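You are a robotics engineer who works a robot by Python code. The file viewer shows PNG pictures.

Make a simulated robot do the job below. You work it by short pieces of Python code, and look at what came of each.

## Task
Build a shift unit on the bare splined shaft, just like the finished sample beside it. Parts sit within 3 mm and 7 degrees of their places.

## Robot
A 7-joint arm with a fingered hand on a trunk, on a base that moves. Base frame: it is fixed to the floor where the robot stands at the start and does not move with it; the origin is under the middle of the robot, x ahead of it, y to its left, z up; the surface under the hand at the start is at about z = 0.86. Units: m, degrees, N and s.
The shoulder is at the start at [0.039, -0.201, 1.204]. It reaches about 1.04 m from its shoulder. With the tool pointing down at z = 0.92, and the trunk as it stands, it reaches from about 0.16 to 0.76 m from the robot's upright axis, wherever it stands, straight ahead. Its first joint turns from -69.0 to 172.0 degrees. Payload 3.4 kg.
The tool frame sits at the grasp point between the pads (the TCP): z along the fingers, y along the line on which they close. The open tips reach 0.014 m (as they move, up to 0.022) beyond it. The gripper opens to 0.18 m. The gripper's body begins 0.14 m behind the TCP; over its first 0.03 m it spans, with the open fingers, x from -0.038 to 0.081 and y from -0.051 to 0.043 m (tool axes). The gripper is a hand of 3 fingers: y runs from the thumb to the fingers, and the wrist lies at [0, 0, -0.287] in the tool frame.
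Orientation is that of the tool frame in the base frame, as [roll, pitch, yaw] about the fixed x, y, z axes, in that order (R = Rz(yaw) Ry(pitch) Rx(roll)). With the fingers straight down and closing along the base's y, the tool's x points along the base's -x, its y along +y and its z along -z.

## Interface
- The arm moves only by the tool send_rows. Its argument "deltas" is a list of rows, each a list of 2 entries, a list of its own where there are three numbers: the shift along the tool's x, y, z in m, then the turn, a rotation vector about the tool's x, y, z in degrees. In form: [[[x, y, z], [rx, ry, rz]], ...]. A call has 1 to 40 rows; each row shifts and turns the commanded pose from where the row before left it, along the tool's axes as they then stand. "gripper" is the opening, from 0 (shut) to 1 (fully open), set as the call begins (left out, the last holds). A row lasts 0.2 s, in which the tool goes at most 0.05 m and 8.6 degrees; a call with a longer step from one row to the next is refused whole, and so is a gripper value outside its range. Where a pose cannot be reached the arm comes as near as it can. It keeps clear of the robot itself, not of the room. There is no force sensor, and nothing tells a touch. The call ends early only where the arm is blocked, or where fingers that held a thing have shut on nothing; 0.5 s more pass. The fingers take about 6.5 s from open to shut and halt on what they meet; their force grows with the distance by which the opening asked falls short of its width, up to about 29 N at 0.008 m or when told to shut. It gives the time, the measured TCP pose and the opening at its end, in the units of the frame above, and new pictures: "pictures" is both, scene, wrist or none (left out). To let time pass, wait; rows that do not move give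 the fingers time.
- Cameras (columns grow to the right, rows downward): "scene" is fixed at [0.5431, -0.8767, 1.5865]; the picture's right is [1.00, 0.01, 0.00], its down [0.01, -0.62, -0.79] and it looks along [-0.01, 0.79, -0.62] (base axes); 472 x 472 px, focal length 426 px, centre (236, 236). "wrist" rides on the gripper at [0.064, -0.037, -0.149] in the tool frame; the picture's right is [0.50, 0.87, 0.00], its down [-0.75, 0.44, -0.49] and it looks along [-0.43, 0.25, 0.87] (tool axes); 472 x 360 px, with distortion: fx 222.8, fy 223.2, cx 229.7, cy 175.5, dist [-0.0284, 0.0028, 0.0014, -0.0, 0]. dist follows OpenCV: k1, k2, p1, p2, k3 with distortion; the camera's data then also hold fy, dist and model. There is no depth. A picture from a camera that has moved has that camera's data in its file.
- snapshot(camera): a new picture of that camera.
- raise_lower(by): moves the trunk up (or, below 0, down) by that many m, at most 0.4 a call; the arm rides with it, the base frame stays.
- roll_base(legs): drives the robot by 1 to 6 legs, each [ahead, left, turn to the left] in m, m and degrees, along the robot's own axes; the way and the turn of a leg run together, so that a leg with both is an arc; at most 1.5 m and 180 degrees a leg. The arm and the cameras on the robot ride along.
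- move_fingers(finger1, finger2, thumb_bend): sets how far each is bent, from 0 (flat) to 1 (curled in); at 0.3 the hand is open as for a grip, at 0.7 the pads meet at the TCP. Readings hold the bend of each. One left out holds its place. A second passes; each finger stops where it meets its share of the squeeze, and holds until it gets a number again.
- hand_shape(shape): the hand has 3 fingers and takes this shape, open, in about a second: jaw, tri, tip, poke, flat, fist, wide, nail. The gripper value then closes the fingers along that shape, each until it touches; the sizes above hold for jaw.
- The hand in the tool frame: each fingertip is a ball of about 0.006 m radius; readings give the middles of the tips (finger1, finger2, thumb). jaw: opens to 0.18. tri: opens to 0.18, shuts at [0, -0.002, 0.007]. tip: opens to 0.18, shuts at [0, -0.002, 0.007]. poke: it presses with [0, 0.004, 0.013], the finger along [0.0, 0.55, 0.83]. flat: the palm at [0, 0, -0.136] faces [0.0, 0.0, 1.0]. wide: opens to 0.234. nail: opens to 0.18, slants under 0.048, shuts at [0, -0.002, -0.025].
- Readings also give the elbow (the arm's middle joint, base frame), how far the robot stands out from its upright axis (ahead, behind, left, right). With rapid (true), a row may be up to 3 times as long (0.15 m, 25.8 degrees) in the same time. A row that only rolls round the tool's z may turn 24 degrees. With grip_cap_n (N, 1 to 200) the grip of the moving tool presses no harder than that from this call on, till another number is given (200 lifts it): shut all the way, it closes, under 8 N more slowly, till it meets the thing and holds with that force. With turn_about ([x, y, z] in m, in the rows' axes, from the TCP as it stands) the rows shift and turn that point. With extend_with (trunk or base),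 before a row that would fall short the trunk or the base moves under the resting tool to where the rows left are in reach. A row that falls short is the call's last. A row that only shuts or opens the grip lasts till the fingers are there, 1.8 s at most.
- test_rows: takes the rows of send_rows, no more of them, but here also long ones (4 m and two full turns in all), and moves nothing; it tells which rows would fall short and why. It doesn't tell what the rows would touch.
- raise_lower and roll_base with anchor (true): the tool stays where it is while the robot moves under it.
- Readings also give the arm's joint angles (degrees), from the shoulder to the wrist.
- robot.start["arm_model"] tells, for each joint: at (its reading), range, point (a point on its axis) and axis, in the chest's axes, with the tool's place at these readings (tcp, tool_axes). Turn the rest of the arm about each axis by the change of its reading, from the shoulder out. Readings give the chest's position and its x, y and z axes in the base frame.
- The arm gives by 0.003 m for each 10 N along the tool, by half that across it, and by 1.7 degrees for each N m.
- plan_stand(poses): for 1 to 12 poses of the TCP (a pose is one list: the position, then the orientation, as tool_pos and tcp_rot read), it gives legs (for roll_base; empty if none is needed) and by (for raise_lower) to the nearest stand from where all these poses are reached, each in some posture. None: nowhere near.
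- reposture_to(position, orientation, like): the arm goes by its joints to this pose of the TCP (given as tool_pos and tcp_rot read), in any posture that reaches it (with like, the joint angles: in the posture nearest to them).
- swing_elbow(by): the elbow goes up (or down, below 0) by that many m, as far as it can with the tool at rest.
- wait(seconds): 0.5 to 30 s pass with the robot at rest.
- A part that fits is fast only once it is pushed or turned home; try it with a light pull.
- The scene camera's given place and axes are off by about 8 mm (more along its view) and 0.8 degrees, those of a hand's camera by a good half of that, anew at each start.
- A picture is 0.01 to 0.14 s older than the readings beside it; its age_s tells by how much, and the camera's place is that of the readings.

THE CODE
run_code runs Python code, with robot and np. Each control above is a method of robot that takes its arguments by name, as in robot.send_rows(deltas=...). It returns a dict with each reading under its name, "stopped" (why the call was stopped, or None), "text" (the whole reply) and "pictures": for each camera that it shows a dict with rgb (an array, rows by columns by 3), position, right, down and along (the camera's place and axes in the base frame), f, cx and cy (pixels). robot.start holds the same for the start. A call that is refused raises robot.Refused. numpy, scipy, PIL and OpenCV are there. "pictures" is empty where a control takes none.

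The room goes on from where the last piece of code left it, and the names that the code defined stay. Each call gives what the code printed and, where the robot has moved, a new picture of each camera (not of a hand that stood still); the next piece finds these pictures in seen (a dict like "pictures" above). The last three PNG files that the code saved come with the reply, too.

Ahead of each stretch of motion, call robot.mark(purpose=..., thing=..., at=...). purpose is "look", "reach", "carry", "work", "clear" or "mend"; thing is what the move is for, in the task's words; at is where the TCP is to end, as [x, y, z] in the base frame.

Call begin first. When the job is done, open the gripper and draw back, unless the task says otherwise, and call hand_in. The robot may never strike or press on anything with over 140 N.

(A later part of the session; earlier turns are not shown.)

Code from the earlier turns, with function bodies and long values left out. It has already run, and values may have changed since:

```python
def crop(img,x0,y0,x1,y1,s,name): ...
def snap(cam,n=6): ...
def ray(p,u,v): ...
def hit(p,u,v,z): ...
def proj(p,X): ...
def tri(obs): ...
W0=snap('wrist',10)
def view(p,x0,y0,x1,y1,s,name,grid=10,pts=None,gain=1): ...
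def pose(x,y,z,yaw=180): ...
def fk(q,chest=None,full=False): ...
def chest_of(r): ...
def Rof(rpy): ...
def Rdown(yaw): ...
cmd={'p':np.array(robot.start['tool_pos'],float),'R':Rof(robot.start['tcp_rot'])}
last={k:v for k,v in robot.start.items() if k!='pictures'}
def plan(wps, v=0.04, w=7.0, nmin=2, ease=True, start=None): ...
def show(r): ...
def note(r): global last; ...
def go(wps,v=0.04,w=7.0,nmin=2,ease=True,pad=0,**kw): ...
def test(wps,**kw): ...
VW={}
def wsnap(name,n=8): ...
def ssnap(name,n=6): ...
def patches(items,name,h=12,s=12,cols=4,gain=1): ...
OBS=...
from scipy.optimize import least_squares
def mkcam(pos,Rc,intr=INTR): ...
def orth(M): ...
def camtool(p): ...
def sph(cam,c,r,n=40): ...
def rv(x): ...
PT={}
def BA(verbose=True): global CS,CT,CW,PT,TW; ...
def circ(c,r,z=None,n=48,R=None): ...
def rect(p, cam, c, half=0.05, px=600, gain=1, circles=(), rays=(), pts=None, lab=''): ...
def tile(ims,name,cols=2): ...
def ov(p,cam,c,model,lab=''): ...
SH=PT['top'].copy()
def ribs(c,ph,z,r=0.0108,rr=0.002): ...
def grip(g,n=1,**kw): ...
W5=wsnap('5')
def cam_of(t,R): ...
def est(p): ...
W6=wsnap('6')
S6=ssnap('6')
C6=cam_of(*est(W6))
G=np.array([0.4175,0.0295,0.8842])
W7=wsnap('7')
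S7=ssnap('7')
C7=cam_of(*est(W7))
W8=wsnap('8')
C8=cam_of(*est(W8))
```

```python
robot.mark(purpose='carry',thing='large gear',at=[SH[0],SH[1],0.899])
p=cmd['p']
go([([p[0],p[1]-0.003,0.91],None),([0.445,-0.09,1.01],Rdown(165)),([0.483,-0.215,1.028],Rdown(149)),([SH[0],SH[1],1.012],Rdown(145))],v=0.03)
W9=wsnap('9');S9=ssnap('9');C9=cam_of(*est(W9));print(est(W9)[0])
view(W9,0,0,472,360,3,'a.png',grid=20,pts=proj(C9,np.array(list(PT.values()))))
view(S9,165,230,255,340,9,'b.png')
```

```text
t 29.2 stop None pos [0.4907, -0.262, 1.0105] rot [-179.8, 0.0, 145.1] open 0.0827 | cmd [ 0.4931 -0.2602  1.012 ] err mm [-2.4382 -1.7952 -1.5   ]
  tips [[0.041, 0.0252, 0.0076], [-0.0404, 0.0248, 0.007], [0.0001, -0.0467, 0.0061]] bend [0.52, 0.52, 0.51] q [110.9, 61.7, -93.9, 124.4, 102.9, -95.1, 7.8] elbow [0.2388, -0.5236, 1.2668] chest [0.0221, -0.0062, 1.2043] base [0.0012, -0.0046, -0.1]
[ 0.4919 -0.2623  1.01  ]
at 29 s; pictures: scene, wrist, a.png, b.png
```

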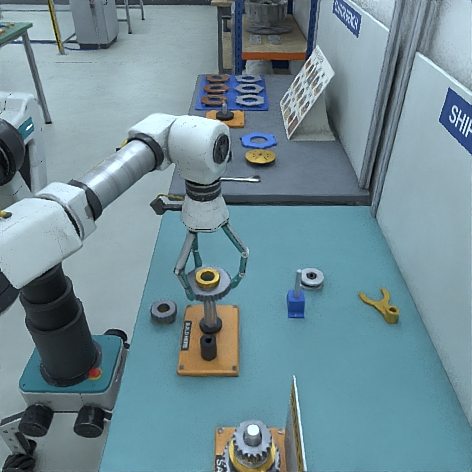

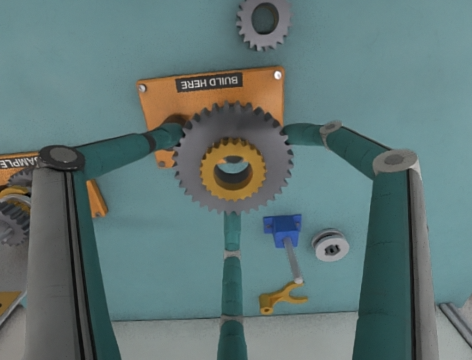

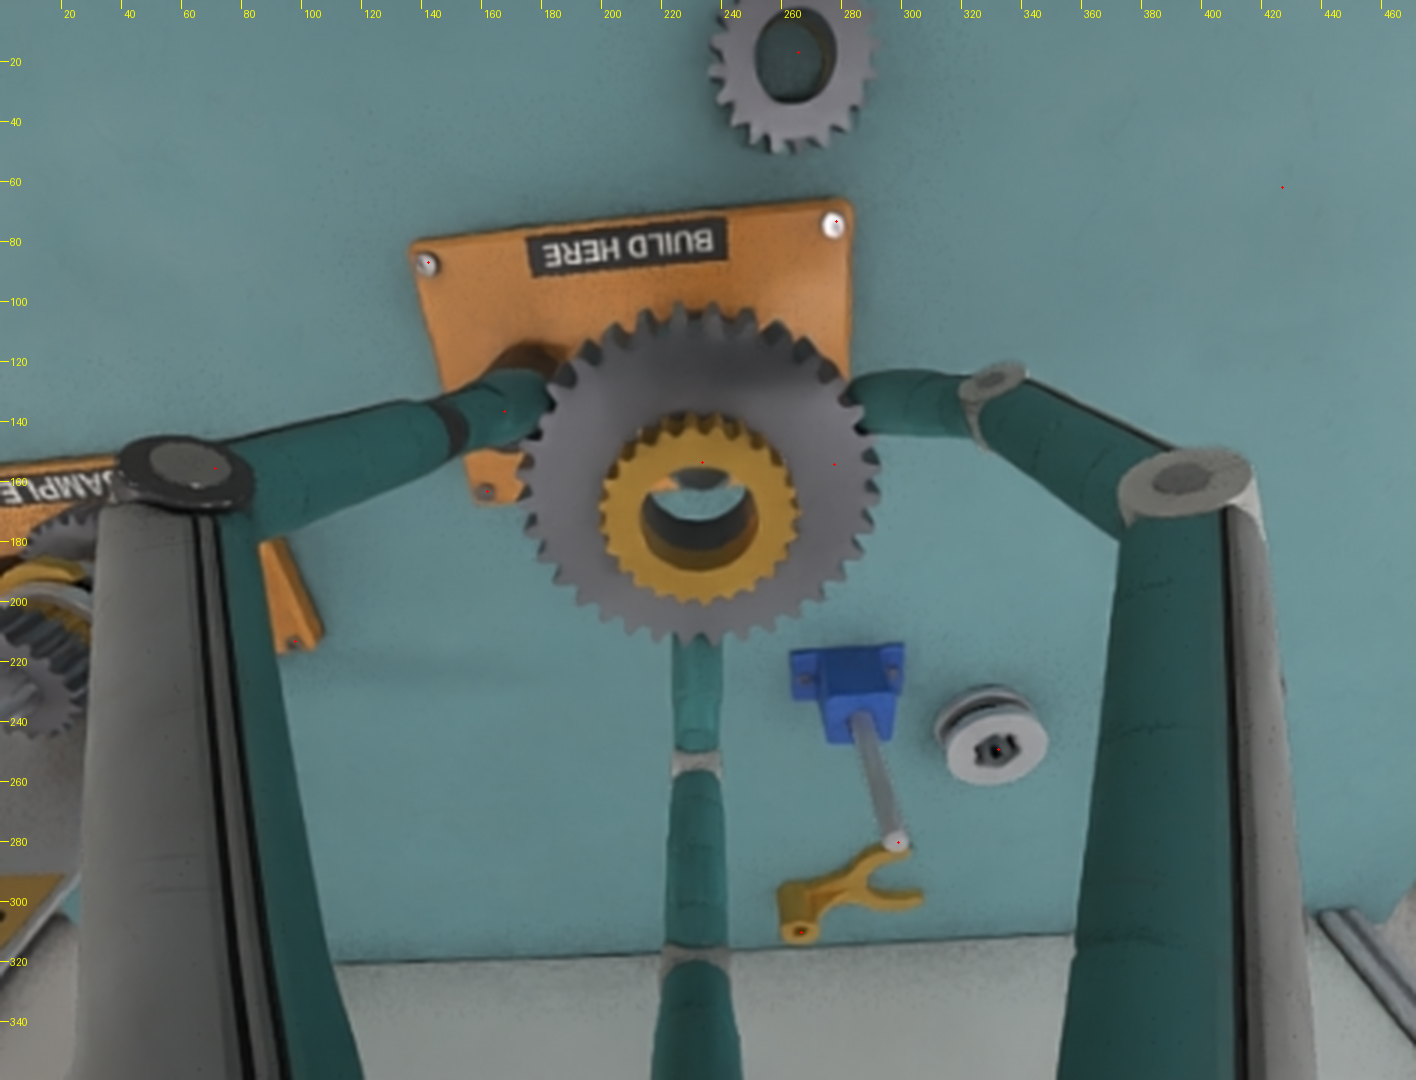

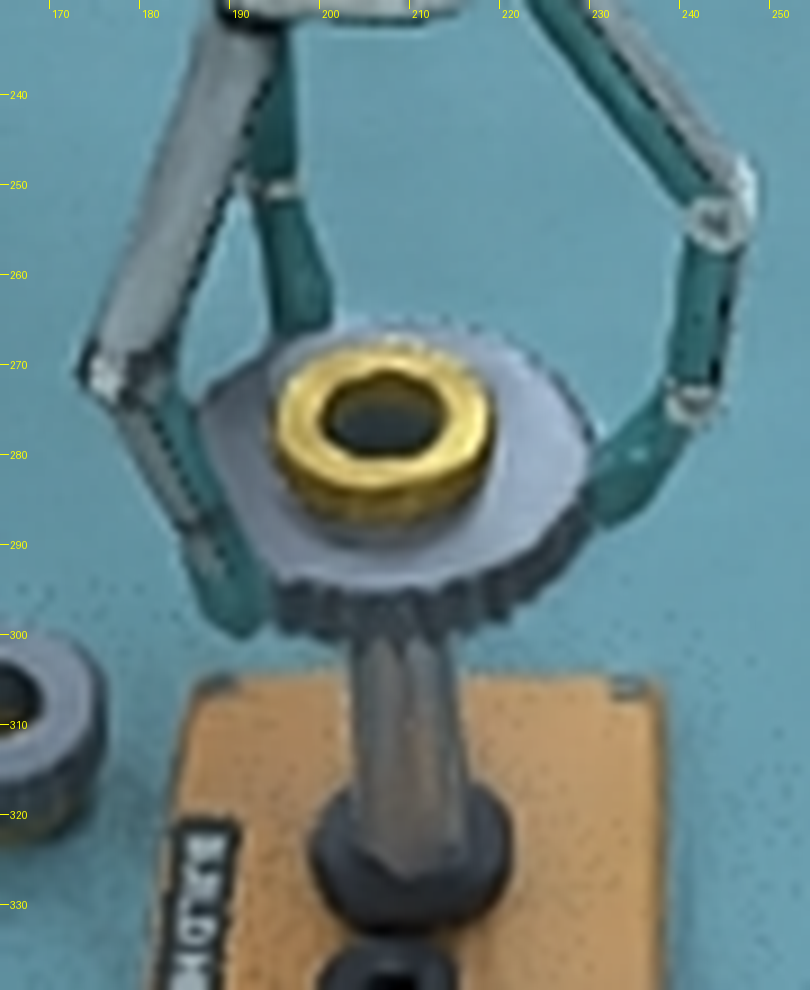

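```python
from scipy.ndimage import map_coordinates,gaussian_filter1d
def edgefit(p,cam,c,r,w=0.002,sign=1,fn=None,angs=None,fixr=False,it=2):
    img=p['f32']@np.array([.3,.59,.11]) if fn is None else fn(p['f32'])
    c=np.array(c,float);angs=np.radians(np.arange(0,360,5) if angs is None else np.array(angs))
    for _ in range(it):
        E=[]
        for a in angs:
            rs=np.linspace(r-w,r+w,81);d=np.array([np.cos(a),np.sin(a),0]);uv=proj(cam,c+np.outer(rs,d))
            v=map_coordinates(img,[uv[:,1],uv[:,0]],order=1);g=gaussian_filter1d(v,5,order=1,mode='nearest');g=g*sign if sign else np.abs(g)
            E.append(c[:2]+rs[np.argmax(g)]*d[:2])
        E=np.array(E)
        s=least_squares(lambda x:(np.linalg.norm(E-x[:2],axis=1)-(r if fixr else x[2]))*1000,[c[0],c[1],r],loss='soft_l1',f_scale=0.2,x_scale=0.001)
        c[:2]=s.x[:2]
        if not fixr:r=s.x[2]
    return c,r,np.median(np.abs(s.fun))
OBS['9']={'b1':(141.9,87.8),'b4':(277.3,74.3),'b2':(161.4,163.7),'s2':(97.2,213.8),'rail':(298.1,279.7),'slv':(331.6,249.4),'boss':(266.0,310.1),'small':(264.7,18.3)}
patches([(W9,*uv,n) for n,uv in OBS['9'].items()],'a.png',h=17,s=9)
BA(False)
SH=PT['top'].copy()
for k in ['7','8','9']:print(k,edgefit(VW[k],CT,[0,0,-0.009],0.014))
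t,R=TW['9']
c,r_,e=edgefit(W9,CT,[0,0,-0.009],0.014)
print('hole world',t+R@c,'shaft',SH,'scene',edgefit(S9,CS,t+R@c,0.014,w=0.003))
tile([rect(W9,CW['9'],PT['slv'],0.035,500,circles=[0.011,0.028]),rect(W0,CW['0'],PT['slv'],0.035,500,circles=[0.011,0.028])],'b.png')
```

```text
cost 35.457926658318115 n 139 he mm [ 0.7021 -0.4738 -1.0314] +- [0.4776 0.4804 0.6369] deg [ 0.6771  0.2331 -0.1244] scene [ 6.3761  4.0602 -0.897 ] [ 0.6167 -0.428  -0.0898]
b1 [ 0.4434 -0.3674  0.8759] [0.5099 0.5214 0.7842]
b2 [ 0.546  -0.3668  0.8759] [0.6019 0.5792 0.7875]
b3 [ 0.545  -0.2034  0.8759] [0.6475 0.6452 0.7945]
b4 [ 0.442  -0.2043  0.8759] [0.4938 0.5247 0.7782]
big [ 0.4409 -0.0398  0.8846] [0.6799 0.6399 1.3996]
boss [ 0.8927 -0.2208  0.889 ] [1.5314 0.9558 1.355 ]
rail [ 0.682  -0.1894  0.9719] [0.784  0.6373 0.8969]
s1 [ 0.5241 -0.4938  0.8759] [0.6102 0.5953 0.7934]
s2 [ 0.6271 -0.4935  0.8759] [0.7245 0.6458 0.7958]
slv [ 0.7306 -0.1046  0.8809] [1.0809 0.8908 1.2143]
small [ 0.3868 -0.2197  0.8853] [0.5082 0.5601 1.003 ]
sock [ 0.4941 -0.3354  0.9193] [0.5056 0.5169 0.8391]
top [ 0.4931 -0.2605  0.9838] [0.5597 0.5729 1.1861]
0 true-cmd [-0.1091  0.3352 -0.701 ] [0.0113 0.0003 0.1256]
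1 true-cmd [-0.825   0.4462  0.6598] [-0.0892  0.0139  0.1051]
2 true-cmd [ 0.9    -0.5789  1.5519] [0.0201 0.1004 0.1096]
3 true-cmd [1.2156 0.4683 0.9102] [-0.0784  0.0373  0.0958]
4 true-cmd [0.1549 0.5642 3.1369] [-0.0591  0.0472  0.0389]
9 true-cmd [-1.9407 -1.6422 -1.6717] [-0.1471  0.0991  0.1429]
cam9 [-2.2  1.1  1.   0.7  0.2 -0. ]
tw02 [2.2 0.3]
7 (array([-0.0001,  0.0001, -0.009 ]), np.float64(0.014142935617241736), np.float64(0.0938676964663248))
8 (array([-0.0007,  0.0015, -0.009 ]), np.float64(0.014310059420670573), np.float64(0.08613282504668467))
9 (array([-0.0006,  0.0015, -0.009 ]), np.float64(0.014199927853681203), np.float64(0.13946468476747423))
hole world [ 0.4926 -0.2609  1.0193] shaft [ 0.4931 -0.2605  0.9838] scene (array([ 0.492 , -0.2598,  1.0193]), np.float64(0.014149029626338289), np.float64(0.2596943504105378))
at 29 s; pictures: a.png, b.png
```

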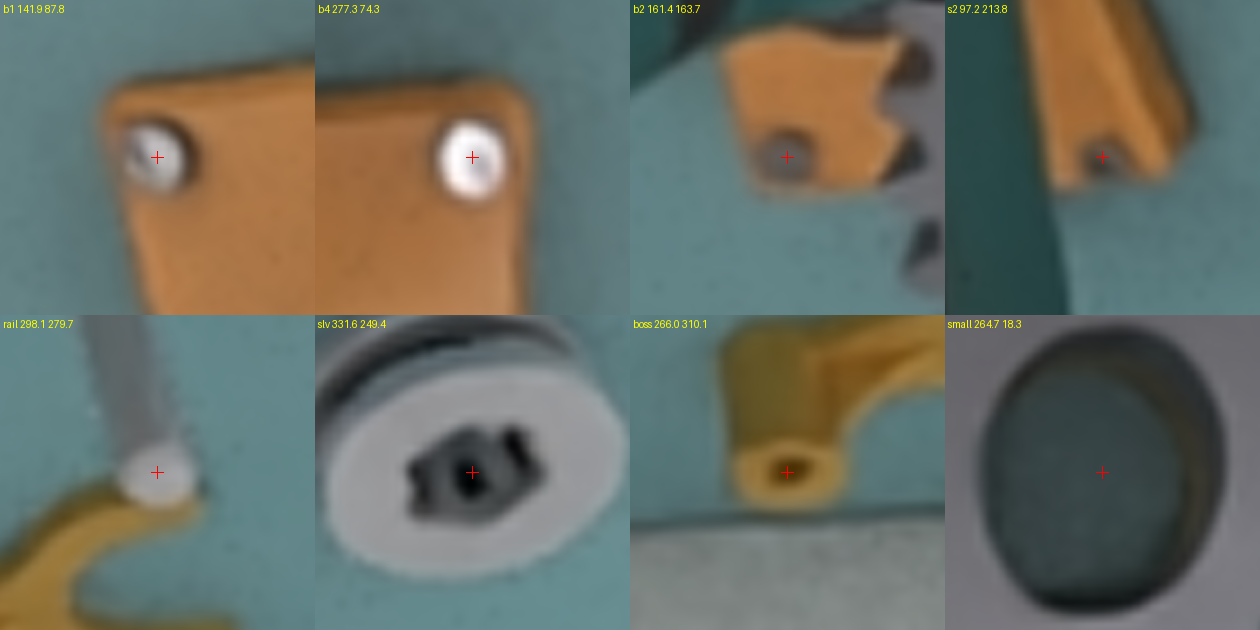

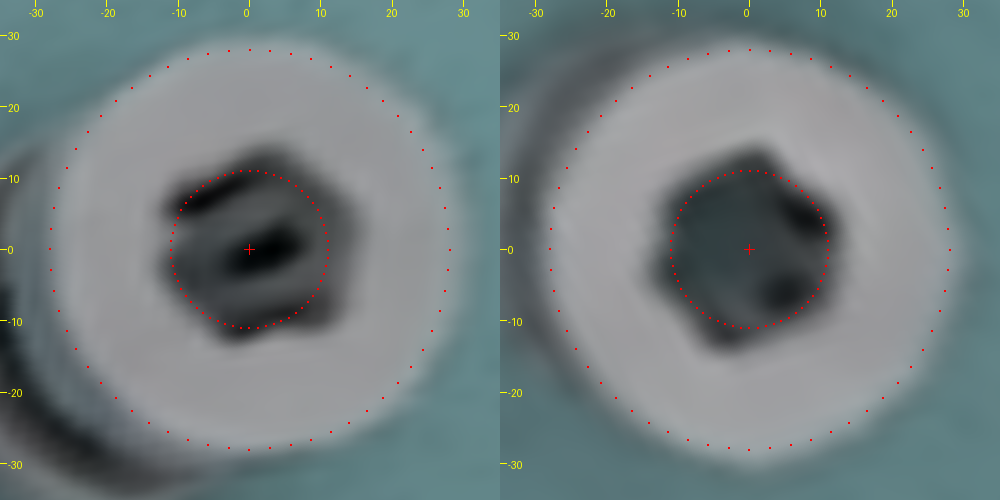

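```python
cmd['p'],cmd['R']=TW['9'][0].copy(),TW['9'][1].copy()
xy=cmd['p'][:2]+[0.0007,0.0001]
go([([*xy,1.002],Rdown(145.14)),([*xy,0.976],None)],v=0.006)
W10=wsnap('10');print(est(W10)[0])
print(edgefit(W10,CT,[0,0,-0.009],0.014))
view(W10,160,90,310,230,7,'a.png')
```

```text
t 31.1 stop None pos [0.4936, -0.2615, 0.9758] rot [179.8, -0.3, 145.2] open 0.0827 | cmd [ 0.4919 -0.2617  0.976 ] err mm [ 1.7026  0.2469 -0.2   ]
  tips [[0.0409, 0.0235, 0.0069], [-0.0404, 0.0248, 0.007], [0.0001, -0.0467, 0.0061]] bend [0.52, 0.52, 0.51] q [107.3, 62.4, -95.2, 125.5, 99.1, -91.9, 7.8] elbow [0.2382, -0.5263, 1.2501] chest [0.0224, -0.0063, 1.2043] base [0.0012, -0.0046, -0.1]
[ 0.4925 -0.261   0.9759]
(array([-0.0007,  0.0015, -0.009 ]), np.float64(0.014208457997183135), np.float64(0.13355721689992192))
at 31 s; pictures: scene, wrist, a.png
```

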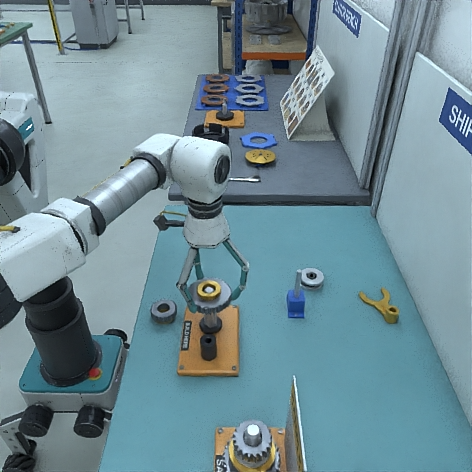

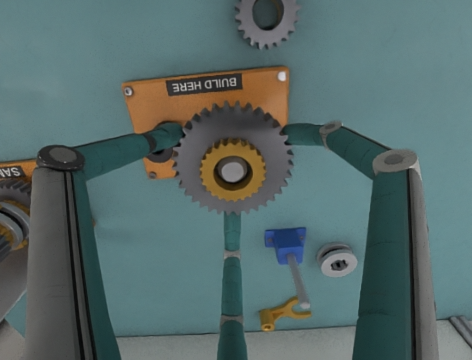

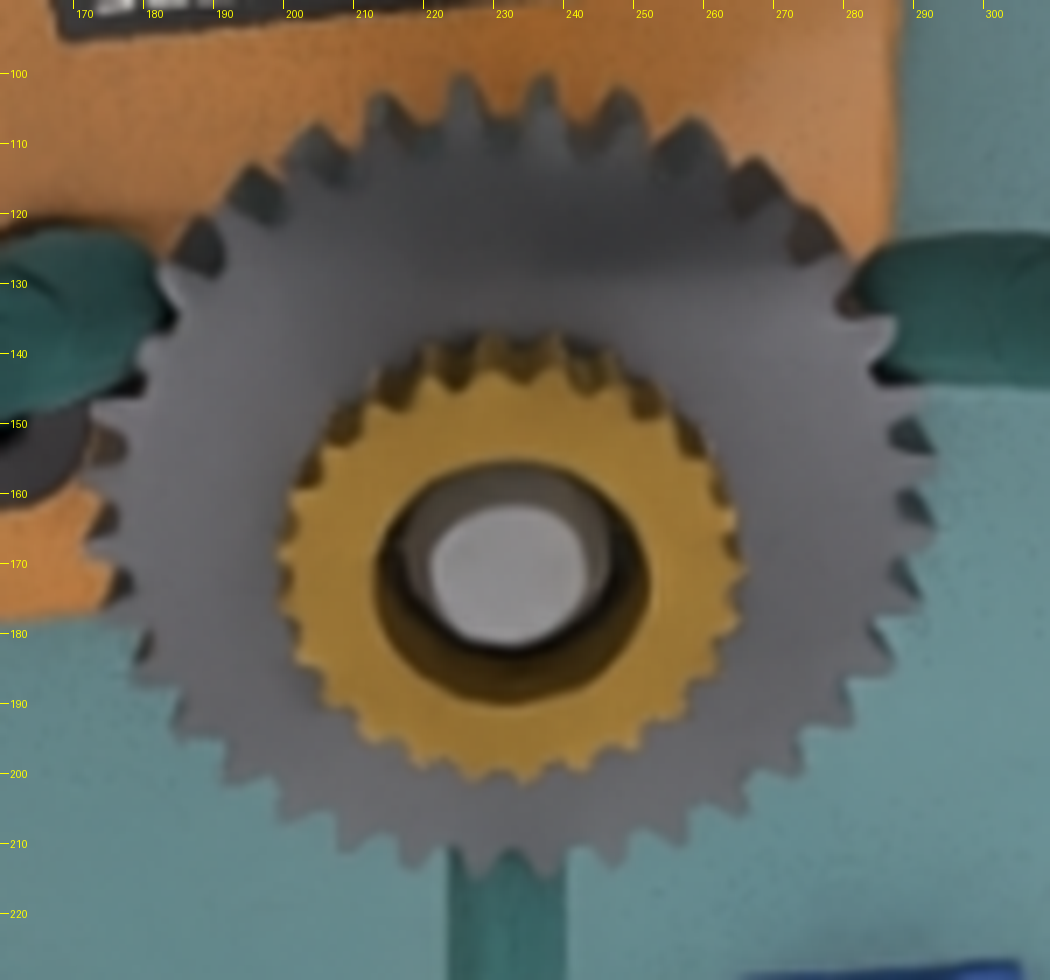

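```python
print('top in tool',edgefit(W10,CT,[0,0.001,-0.008],0.0075,w=0.0015,sign=-1))
xy=xy+[0,-0.0003]
go([([*xy,0.912],None),([*xy,0.8985],None)],v=0.009)
W11=wsnap('11');S11=ssnap('11');print(est(W11)[0])
print(edgefit(W11,CT,[0,0,-0.009],0.014))
view(W11,100,20,380,300,4,'a.png');view(S11,165,260,255,370,9,'b.png')
```

```text
top in tool (array([-0.0001,  0.001 , -0.008 ]), np.float64(0.008102265975598355), np.float64(0.14582404548560673))
t 33.5 stop None pos [0.4948, -0.2606, 0.9007] rot [179.8, -0.3, 145.2] open 0.0828 | cmd [ 0.4919 -0.262   0.8985] err mm [2.9026 1.4469 2.2   ]
  tips [[0.0422, 0.024, 0.0074], [-0.04, 0.024, 0.0063], [0.0002, -0.0479, 0.0063]] bend [0.52, 0.52, 0.51] q [99.1, 62.5, -99.5, 125.8, 89.5, -84.8, 8.1] elbow [0.2419, -0.526, 1.226] chest [0.0214, -0.0059, 1.2093] base [0.0012, -0.0046, -0.1]
[ 0.4943 -0.2614  0.9008]
(array([-0.0004,  0.0011, -0.009 ]), np.float64(0.014374525660127969), np.float64(0.2579575403111349))
at 34 s; pictures: scene, wrist, a.png, b.png
```

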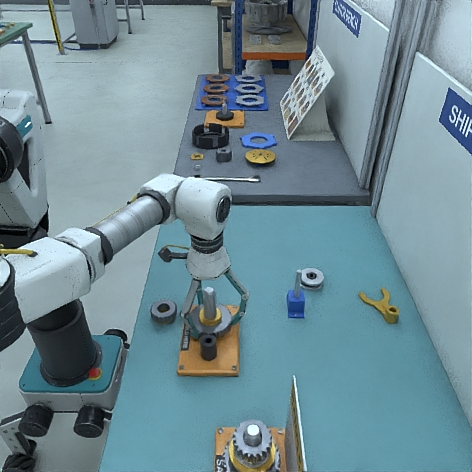

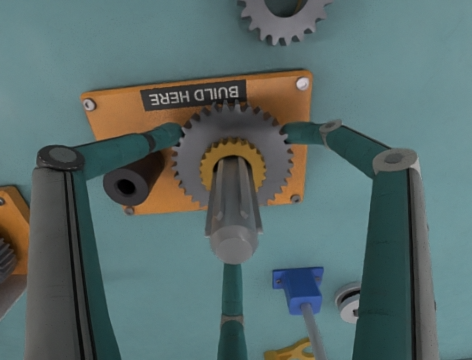

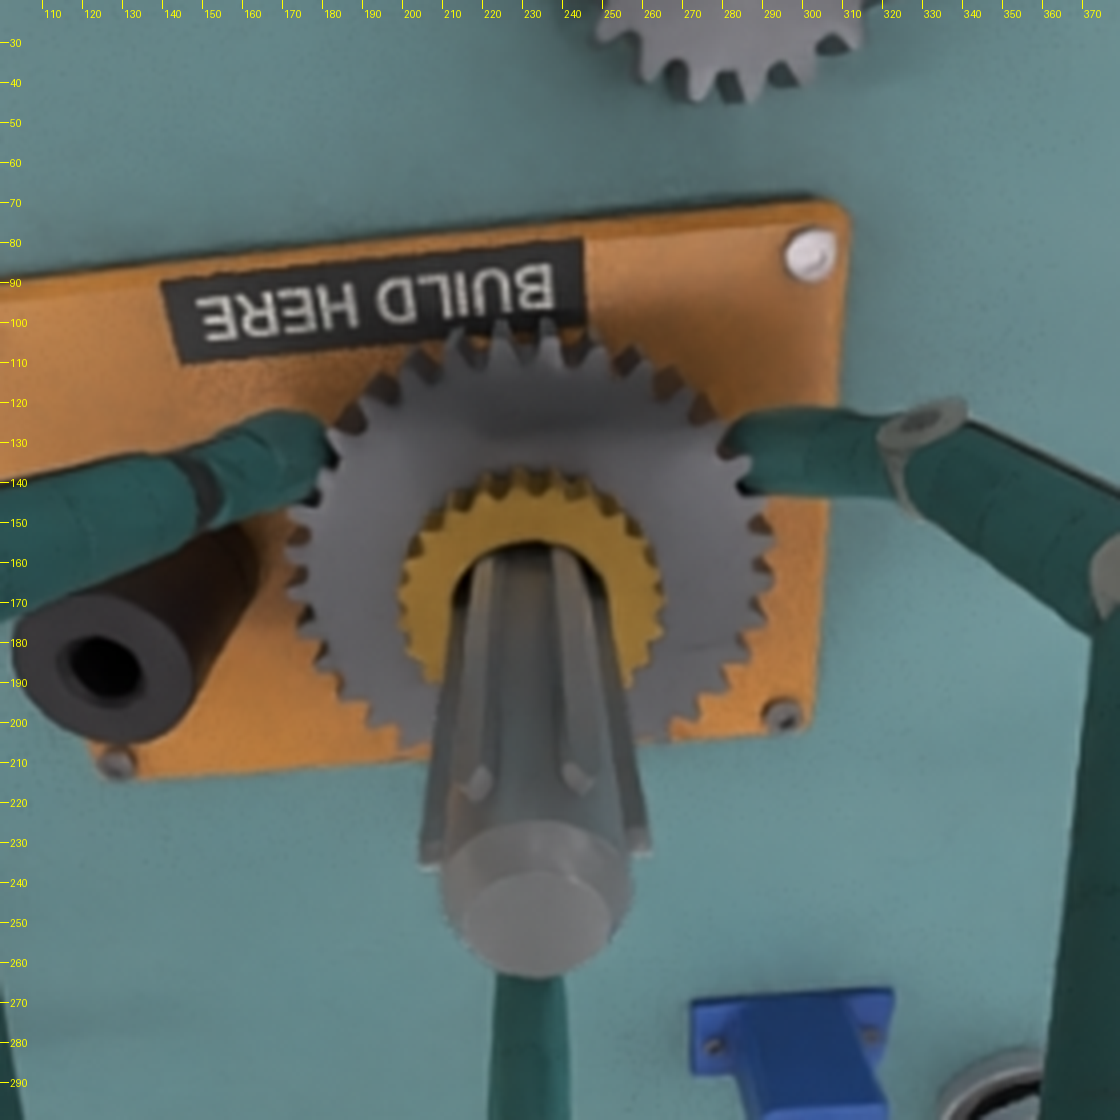

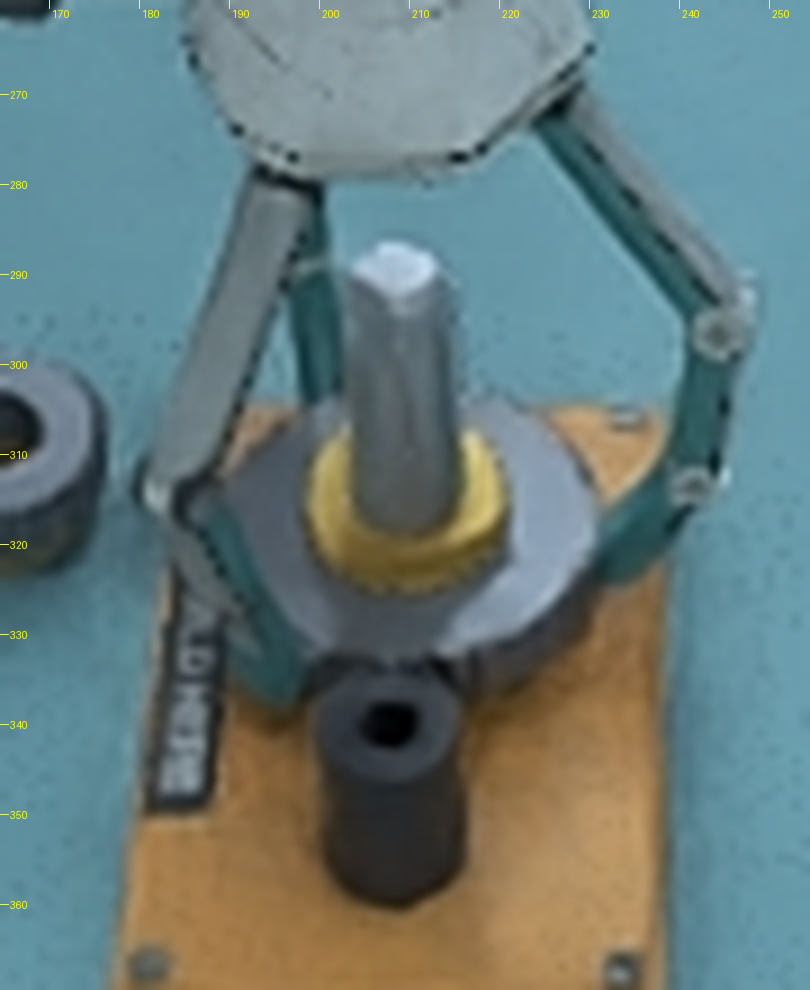

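```python
OBS['11']={'b1':(89.2,104.2),'b4':(302.1,82.9),'b2':(128.8,210.3),'b3':(294.8,198.3),'sock':(125.4,186.3),'top':(233.6,250.4)}
OBS['10']={'b1':(127.7,91.2),'b4':(281.8,75.2),'b2':(152.7,174.7),'top':(232.2,171.7),'slv':(338.9,264.5),'boss':(267.4,325.9),'rail':(305.4,305.3)}
patches([(VW[k],*uv,k+n) for k in ['10','11'] for n,uv in OBS[k].items()],'a.png',h=20,s=7,cols=5)
SL=PT['slv']
test([([*xy,1.0],None),([0.56,-0.2,1.03],Rdown(160)),([0.70,-0.112,0.99],Rdown(178)),([SL[0],SL[1],0.92],Rdown(180)),([SL[0],SL[1],0.877],Rdown(180))])
test([([*xy,1.0],None),([0.893,-0.221,0.89],Rdown(194))])
```

```text
14 every row is in reach
fingertips at the last pose, as now bent (base frame): [[0.69, -0.079, 0.872], [0.772, -0.08, 0.872], [0.732, -0.151, 0.872]]
20 would fall short: row 18, 19, 20 (row 18: the arm is stretched; short by 0.032 m and 2.0 degrees; no clear posture reaches the last pose from here; it does with the base 0.1 m ahead and 0.0 to the left and the trunk moved by -0.3; with extend_with the robot looks for a place from which the rows are in reach)
fingertips at the last pose, as now bent (base frame): [[0.847, -0.207, 0.884], [0.927, -0.187, 0.884], [0.905, -0.267, 0.885]]
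at 34 s; pictures: scene, wrist, a.png
```

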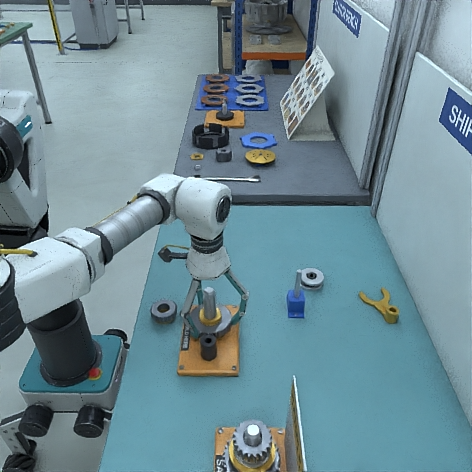

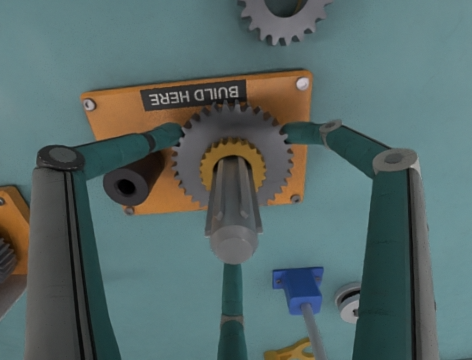

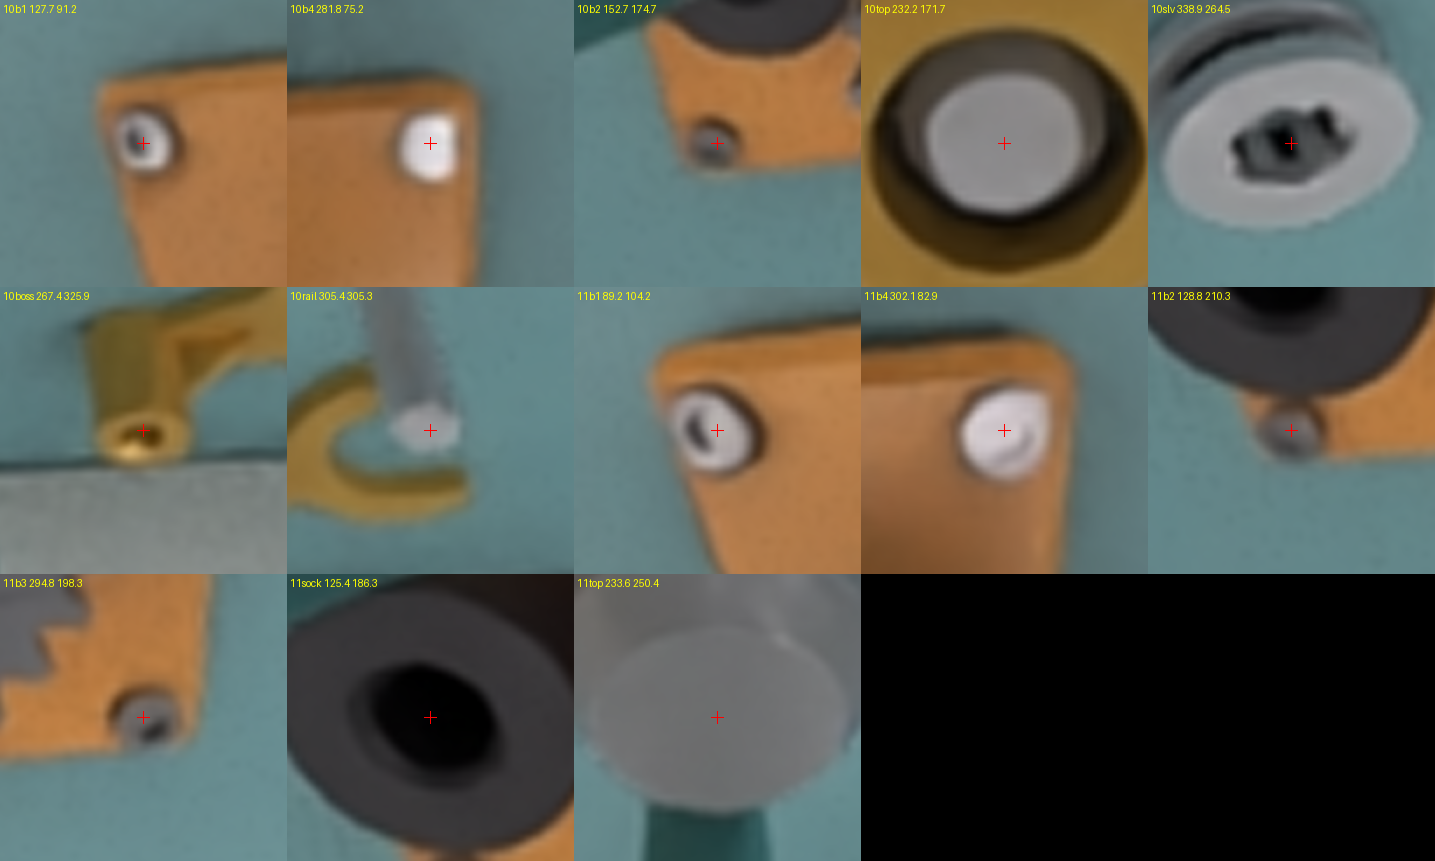

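```python
OBS['10'].update(b1=(127.9,91.1),b4=(281.7,75.8),b2=(152.4,174.8),slv=(338.9,264.7),boss=(267.4,326.8),rail=(304.9,305.0))
OBS['11'].update(b1=(88.9,104.3),b4=(302.3,83.1),b3=(295.1,198.4),sock=(125.0,187.3),top=(233.7,250.8))
BA(False)
SH=PT['top'].copy();SL=PT['slv'].copy()
tile([rect(W11,CW['11'],[SH[0],SH[1],z],0.02,450,1.4,circles=[0.011,0.0135],rays=np.arange(30.5,360,60),lab=str(z)) for z in (0.966,0.970,0.978)]+[rect(W11,CW['11'],[SH[0],SH[1],0.9095],0.025,450,1.4,circles=[0.011,0.0135],rays=np.arange(30.5,360,60)),rect(W11,CW['11'],PT['sock'],0.02,450,1.8,circles=[0.0055,0.007,0.0145]),rect(W10,CW['10'],SL,0.035,450,circles=[0.011,0.028],rays=np.arange(18,360,60))],'b.png',3)
robot.mark(purpose='clear',thing='large gear',at=[xy[0],xy[1],1.01])
grip(0.57)
cmd['p']=0.5*(cmd['p']+np.array(last['tool_pos']))
go([([*cmd['p'][:2],0.96],None)],v=0.025,ease=False)
robot.mark(purpose='reach',thing='sleeve',at=[SL[0],SL[1],0.878])
go([([0.497,-0.258,1.01],None),([0.56,-0.2,1.035],Rdown(158)),([0.69,-0.112,1.01],Rdown(178)),([SL[0],SL[1],0.925],Rdown(180))],v=0.035,gripper=0.48)
W12=wsnap('12');S12=ssnap('12');C12=cam_of(*est(W12));print(est(W12)[0])
c,r_,e=edgefit(W12,C12,SL,0.0285,sign=-1);print(c,r_,e)
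tile([rect(W12,C12,c,0.035,700,circles=[0.0115,0.0145,r_],rays=np.arange(18,360,60)),rect(S12,CS,c,0.035,700,circles=[0.0115,r_],rays=np.arange(18,360,60))],'a.png')
```

```text
cost 43.802248488246136 n 177 he mm [ 0.8487 -0.6664 -1.154 ] +- [0.446  0.4468 0.621 ] deg [ 0.6604  0.2012 -0.1227] scene [ 6.3672  3.7373 -1.1657] [ 0.6414 -0.4447 -0.086 ]
b1 [ 0.4435 -0.3676  0.876 ] [0.4291 0.4592 0.7296]
b2 [ 0.5461 -0.3668  0.8761] [0.5086 0.4837 0.7303]
b3 [ 0.5452 -0.2038  0.876 ] [0.5439 0.5238 0.7419]
b4 [ 0.4422 -0.2044  0.8761] [0.4179 0.4391 0.7306]
big [ 0.441  -0.0399  0.8848] [0.633  0.6131 1.3714]
boss [ 0.8929 -0.2209  0.8891] [1.4407 0.8431 1.233 ]
rail [ 0.6821 -0.1895  0.9722] [0.7452 0.5684 0.8238]
s1 [ 0.5243 -0.494   0.876 ] [0.5579 0.5481 0.7421]
s2 [ 0.6273 -0.4936  0.8761] [0.66   0.5883 0.7431]
slv [ 0.7306 -0.1046  0.8814] [1.0299 0.7936 1.0996]
small [ 0.3869 -0.2199  0.8855] [0.4573 0.5288 0.9753]
sock [ 0.4943 -0.3357  0.9198] [0.4374 0.451  0.7378]
top [ 0.4935 -0.2604  0.983 ] [0.475  0.4174 0.7676]
0 true-cmd [-0.1083  0.2829 -0.6582] [0.0035 0.0019 0.1268]
1 true-cmd [-0.7247  0.4031  0.6396] [-0.0975  0.0174  0.1079]
2 true-cmd [ 1.0033 -0.6339  1.5525] [0.0218 0.1005 0.1031]
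3 true-cmd [1.3332 0.4303 0.8826] [-0.0899  0.0396  0.1008]
4 true-cmd [0.3087 0.5647 3.1743] [-0.061   0.0449  0.0459]
9 true-cmd [-1.7661 -1.6837 -1.6808] [-0.1438  0.1006  0.1473]
11 true-cmd [1.8049 0.9822 2.4499] [ 0.3583  0.0693 -0.0197]
10 true-cmd [ 0.7302  0.7141 -0.1924] [ 0.338   0.0972 -0.0111]
tw02 [2.5 0.5]
t 34.9 stop None pos [0.494, -0.2605, 0.899] rot [179.8, -0.5, 145.0] open 0.1028 | cmd [ 0.4919 -0.262   0.8985] err mm [2.1026 1.5469 0.5   ]
  tips [[0.0499, 0.0287, 0.0074], [-0.0507, 0.0292, 0.0072], [-0.0001, -0.0576, 0.0071]] bend [0.47, 0.47, 0.47] q [98.8, 62.4, -99.6, 125.6, 89.3, -84.6, 7.9] elbow [0.2446, -0.5279, 1.22] chest [0.0211, -0.0055, 1.2092] base [0.0012, -0.0046, -0.1]
t 36.2 stop None pos [0.4934, -0.2597, 0.9595] rot [179.8, -0.5, 145.0] open 0.1021 | cmd [ 0.4929 -0.2613  0.96  ] err mm [ 0.4513  1.5735 -0.5   ]
  tips [[0.0499, 0.0287, 0.0074], [-0.0507, 0.0292, 0.0072], [-0.0001, -0.0576, 0.0071]] bend [0.47, 0.47, 0.47] q [103.5, 62.5, -94.9, 125.5, 96.3, -90.6, 7.8] elbow [0.2406, -0.5275, 1.2422] chest [0.0212, -0.0055, 1.2092] base [0.0012, -0.0046, -0.1]
t 39.5 stop None pos [0.7303, -0.1031, 0.9257] rot [179.5, -0.1, 179.6] open 0.0863 | cmd [ 0.7306 -0.1046  0.925 ] err mm [-0.3473  1.5323  0.7   ]
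  tips [[0.0431, 0.0247, 0.007], [-0.0426, 0.0245, 0.0084], [0.0008, -0.0504, 0.007]] bend [0.51, 0.51, 0.51] q [96.7, 19.0, -94.0, 66.2, 94.1, -88.2, -42.5] elbow [0.413, -0.2938, 1.2263] chest [0.0222, -0.0048, 1.2066] base [0.0012, -0.0046, -0.1]
[ 0.7303 -0.1037  0.9257]
[ 0.7303 -0.1044  0.8814] 0.02876880677429792 0.1555149854155658
at 39 s; pictures: scene, wrist, b.png, a.png
```

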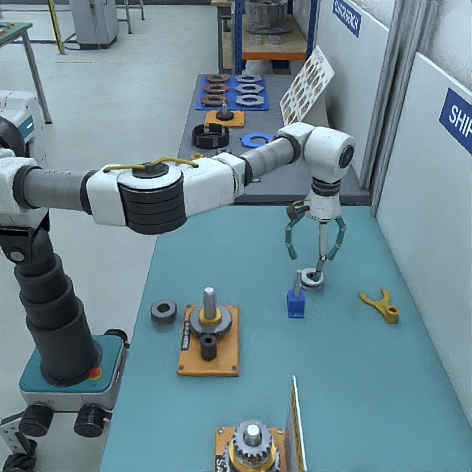

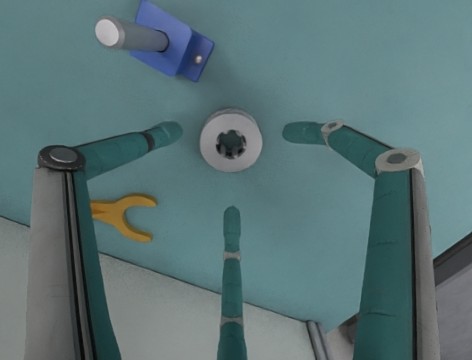

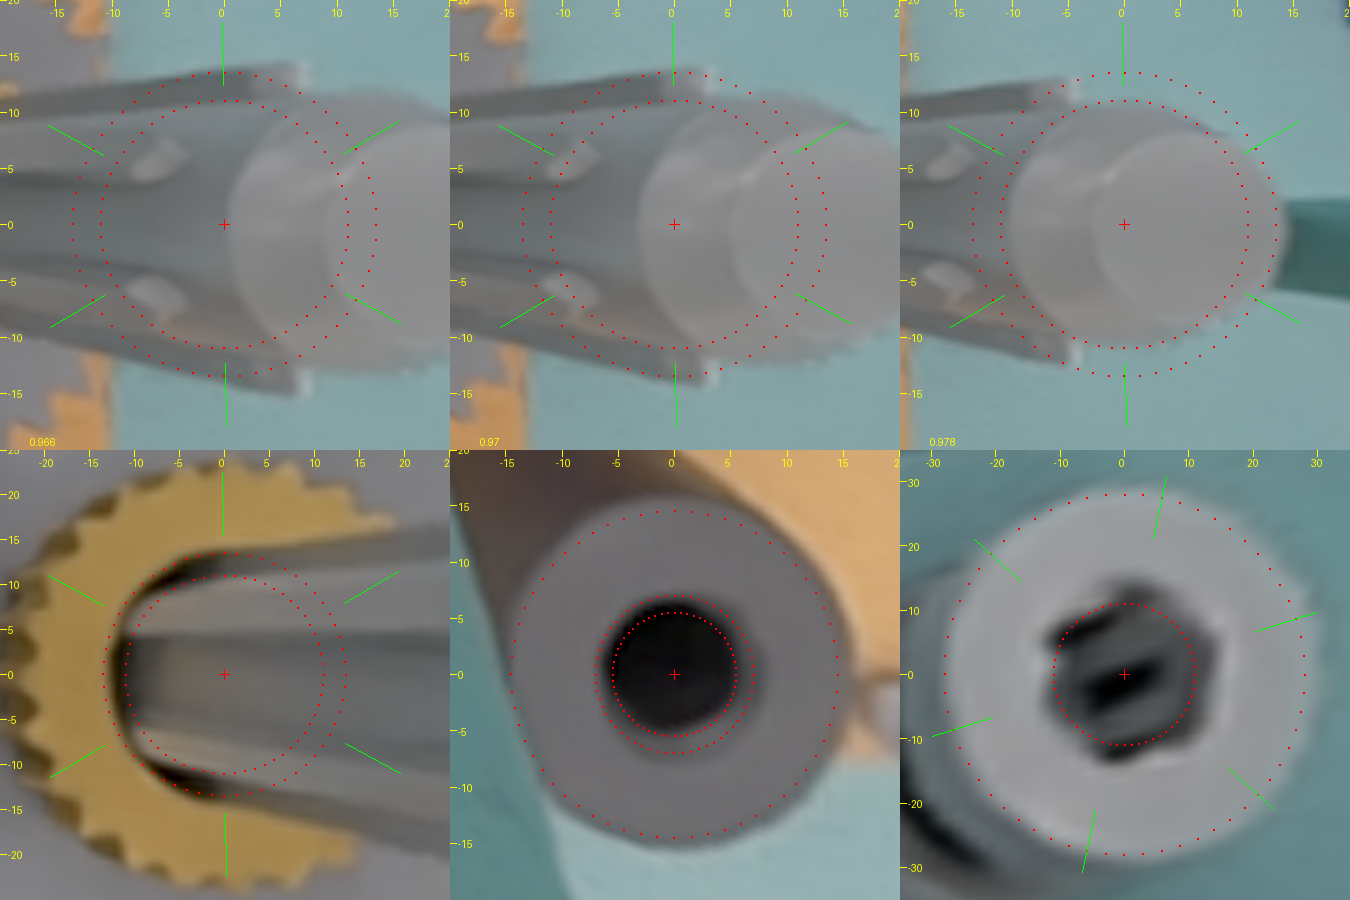

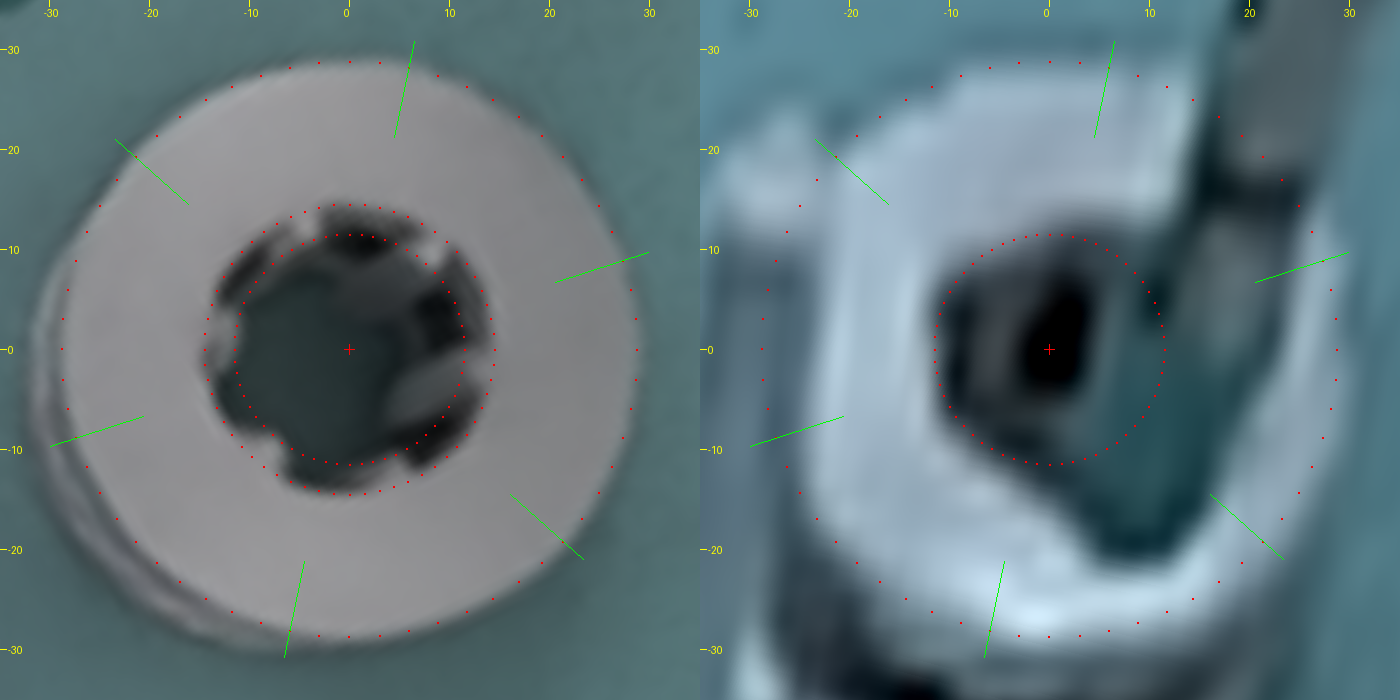

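```python
cmd['p'],cmd['R']=est(W12)
SL=np.array([0.7303,-0.1044,0.8814])
go([([SL[0],SL[1],0.905],Rdown(180)),([SL[0],SL[1],0.8785],None)],v=0.011)
W13=wsnap('13');S13=ssnap('13');C13=cam_of(*est(W13));print(est(W13)[0])
c,r_,e=edgefit(W13,C13,SL,0.0285,sign=-1);print(c,r_,e)
tile([rect(W13,C13,c,0.035,700,circles=[0.0115,0.0145,r_],rays=np.arange(20,360,60))],'a.png')
view(S13,270,220,360,310,10,'b.png')
```

```text
t 41.3 stop None pos [0.7315, -0.1051, 0.8795] rot [-179.6, 0.2, -179.9] open 0.0863 | cmd [ 0.7303 -0.1044  0.8785] err mm [ 1.2 -0.7  1. ]
  tips [[0.0431, 0.0247, 0.007], [-0.0426, 0.0245, 0.0084], [0.0008, -0.0504, 0.007]] bend [0.51, 0.51, 0.51] q [94.0, 18.5, -96.7, 66.1, 92.3, -84.2, -42.7] elbow [0.4133, -0.2931, 1.2037] chest [0.0241, -0.005, 1.2043] base [0.0012, -0.0046, -0.1]
[ 0.7314 -0.1053  0.8794]
[ 0.7303 -0.1043  0.8814] 0.029065078823658164 0.09436188670805881
at 41 s; pictures: scene, wrist, a.png, b.png
```

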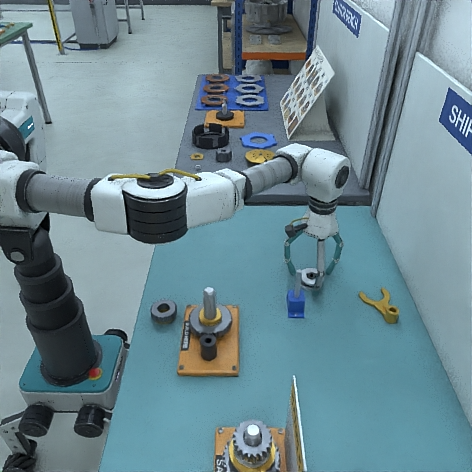

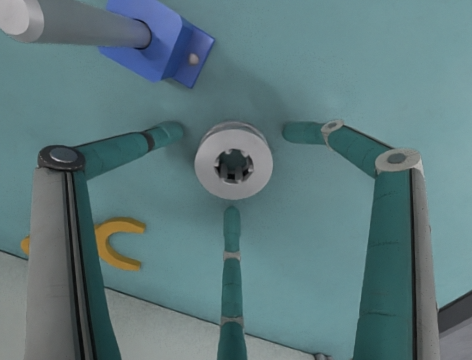

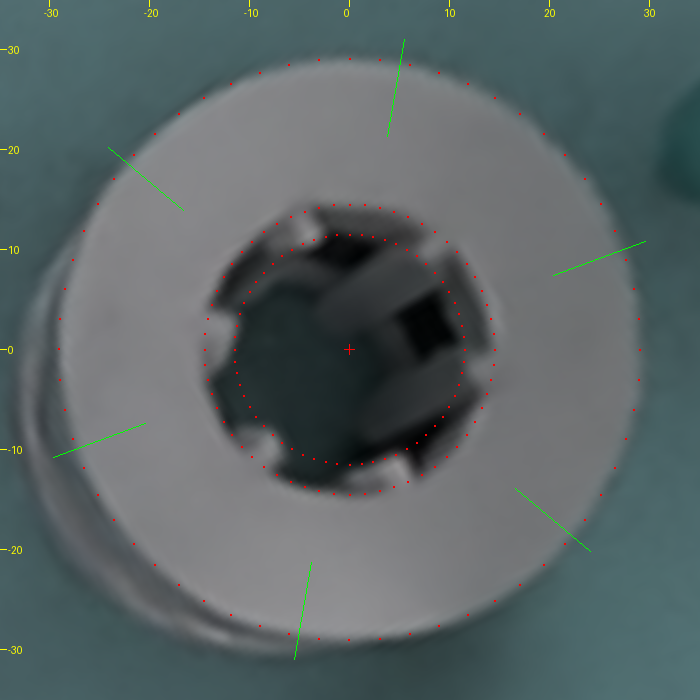

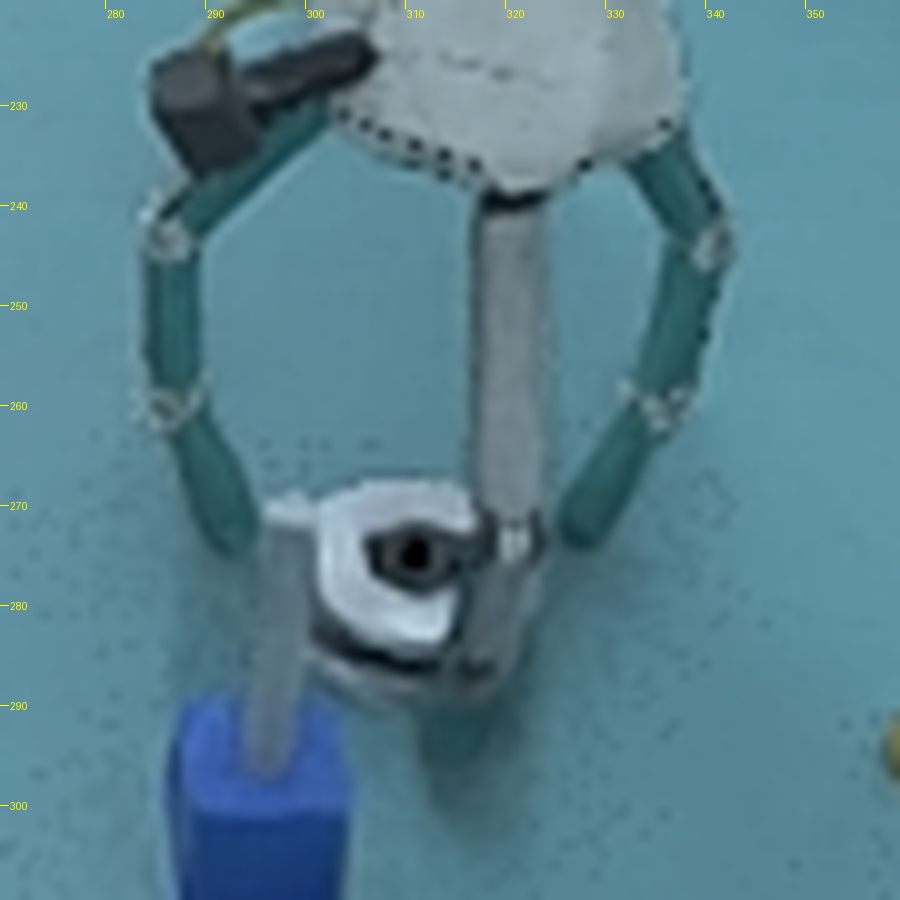

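```python
cmd['p']=est(W13)[0];cmd['R']=orth(0.5*(est(W13)[1]+cmd['R']))
go([([SL[0],SL[1]-0.0003,0.8784],Rdown(180))],nmin=1,gripper=0.24,pad=9)
W14=wsnap('14');C14=cam_of(*est(W14));print(est(W14)[0])
c,r_,e=edgefit(W14,C14,SL,0.0285,sign=-1);print(c,r_,e)
print(edgefit(W14,CT,[0,0,-0.003],0.029,sign=-1))
tile([rect(W14,C14,c,0.045,700,circles=[0.0115,0.0145,r_],rays=np.arange(20,360,60))],'a.png')
```

```text
t 43.7 stop None pos [0.7315, -0.104, 0.8779] rot [179.7, 0.2, -179.9] open 0.0505 | cmd [ 0.7303 -0.1047  0.8784] err mm [ 1.2  0.7 -0.5]
  tips [[0.0252, 0.0154, 0.0058], [-0.0238, 0.0148, 0.0059], [-0.0001, -0.0277, 0.0053]] bend [0.6, 0.6, 0.59] q [93.8, 19.0, -96.4, 66.5, 92.5, -84.0, -42.7] elbow [0.413, -0.296, 1.2035] chest [0.0242, -0.0052, 1.2043] base [0.0012, -0.0046, -0.1]
[ 0.7309 -0.1044  0.8778]
[ 0.7314 -0.1018  0.8814] 0.02892616099764883 0.20742179067749328
(array([-0.0007,  0.0027, -0.003 ]), np.float64(0.028990154771990555), np.float64(0.20911206304955776))
at 44 s; pictures: scene, wrist, a.png
```

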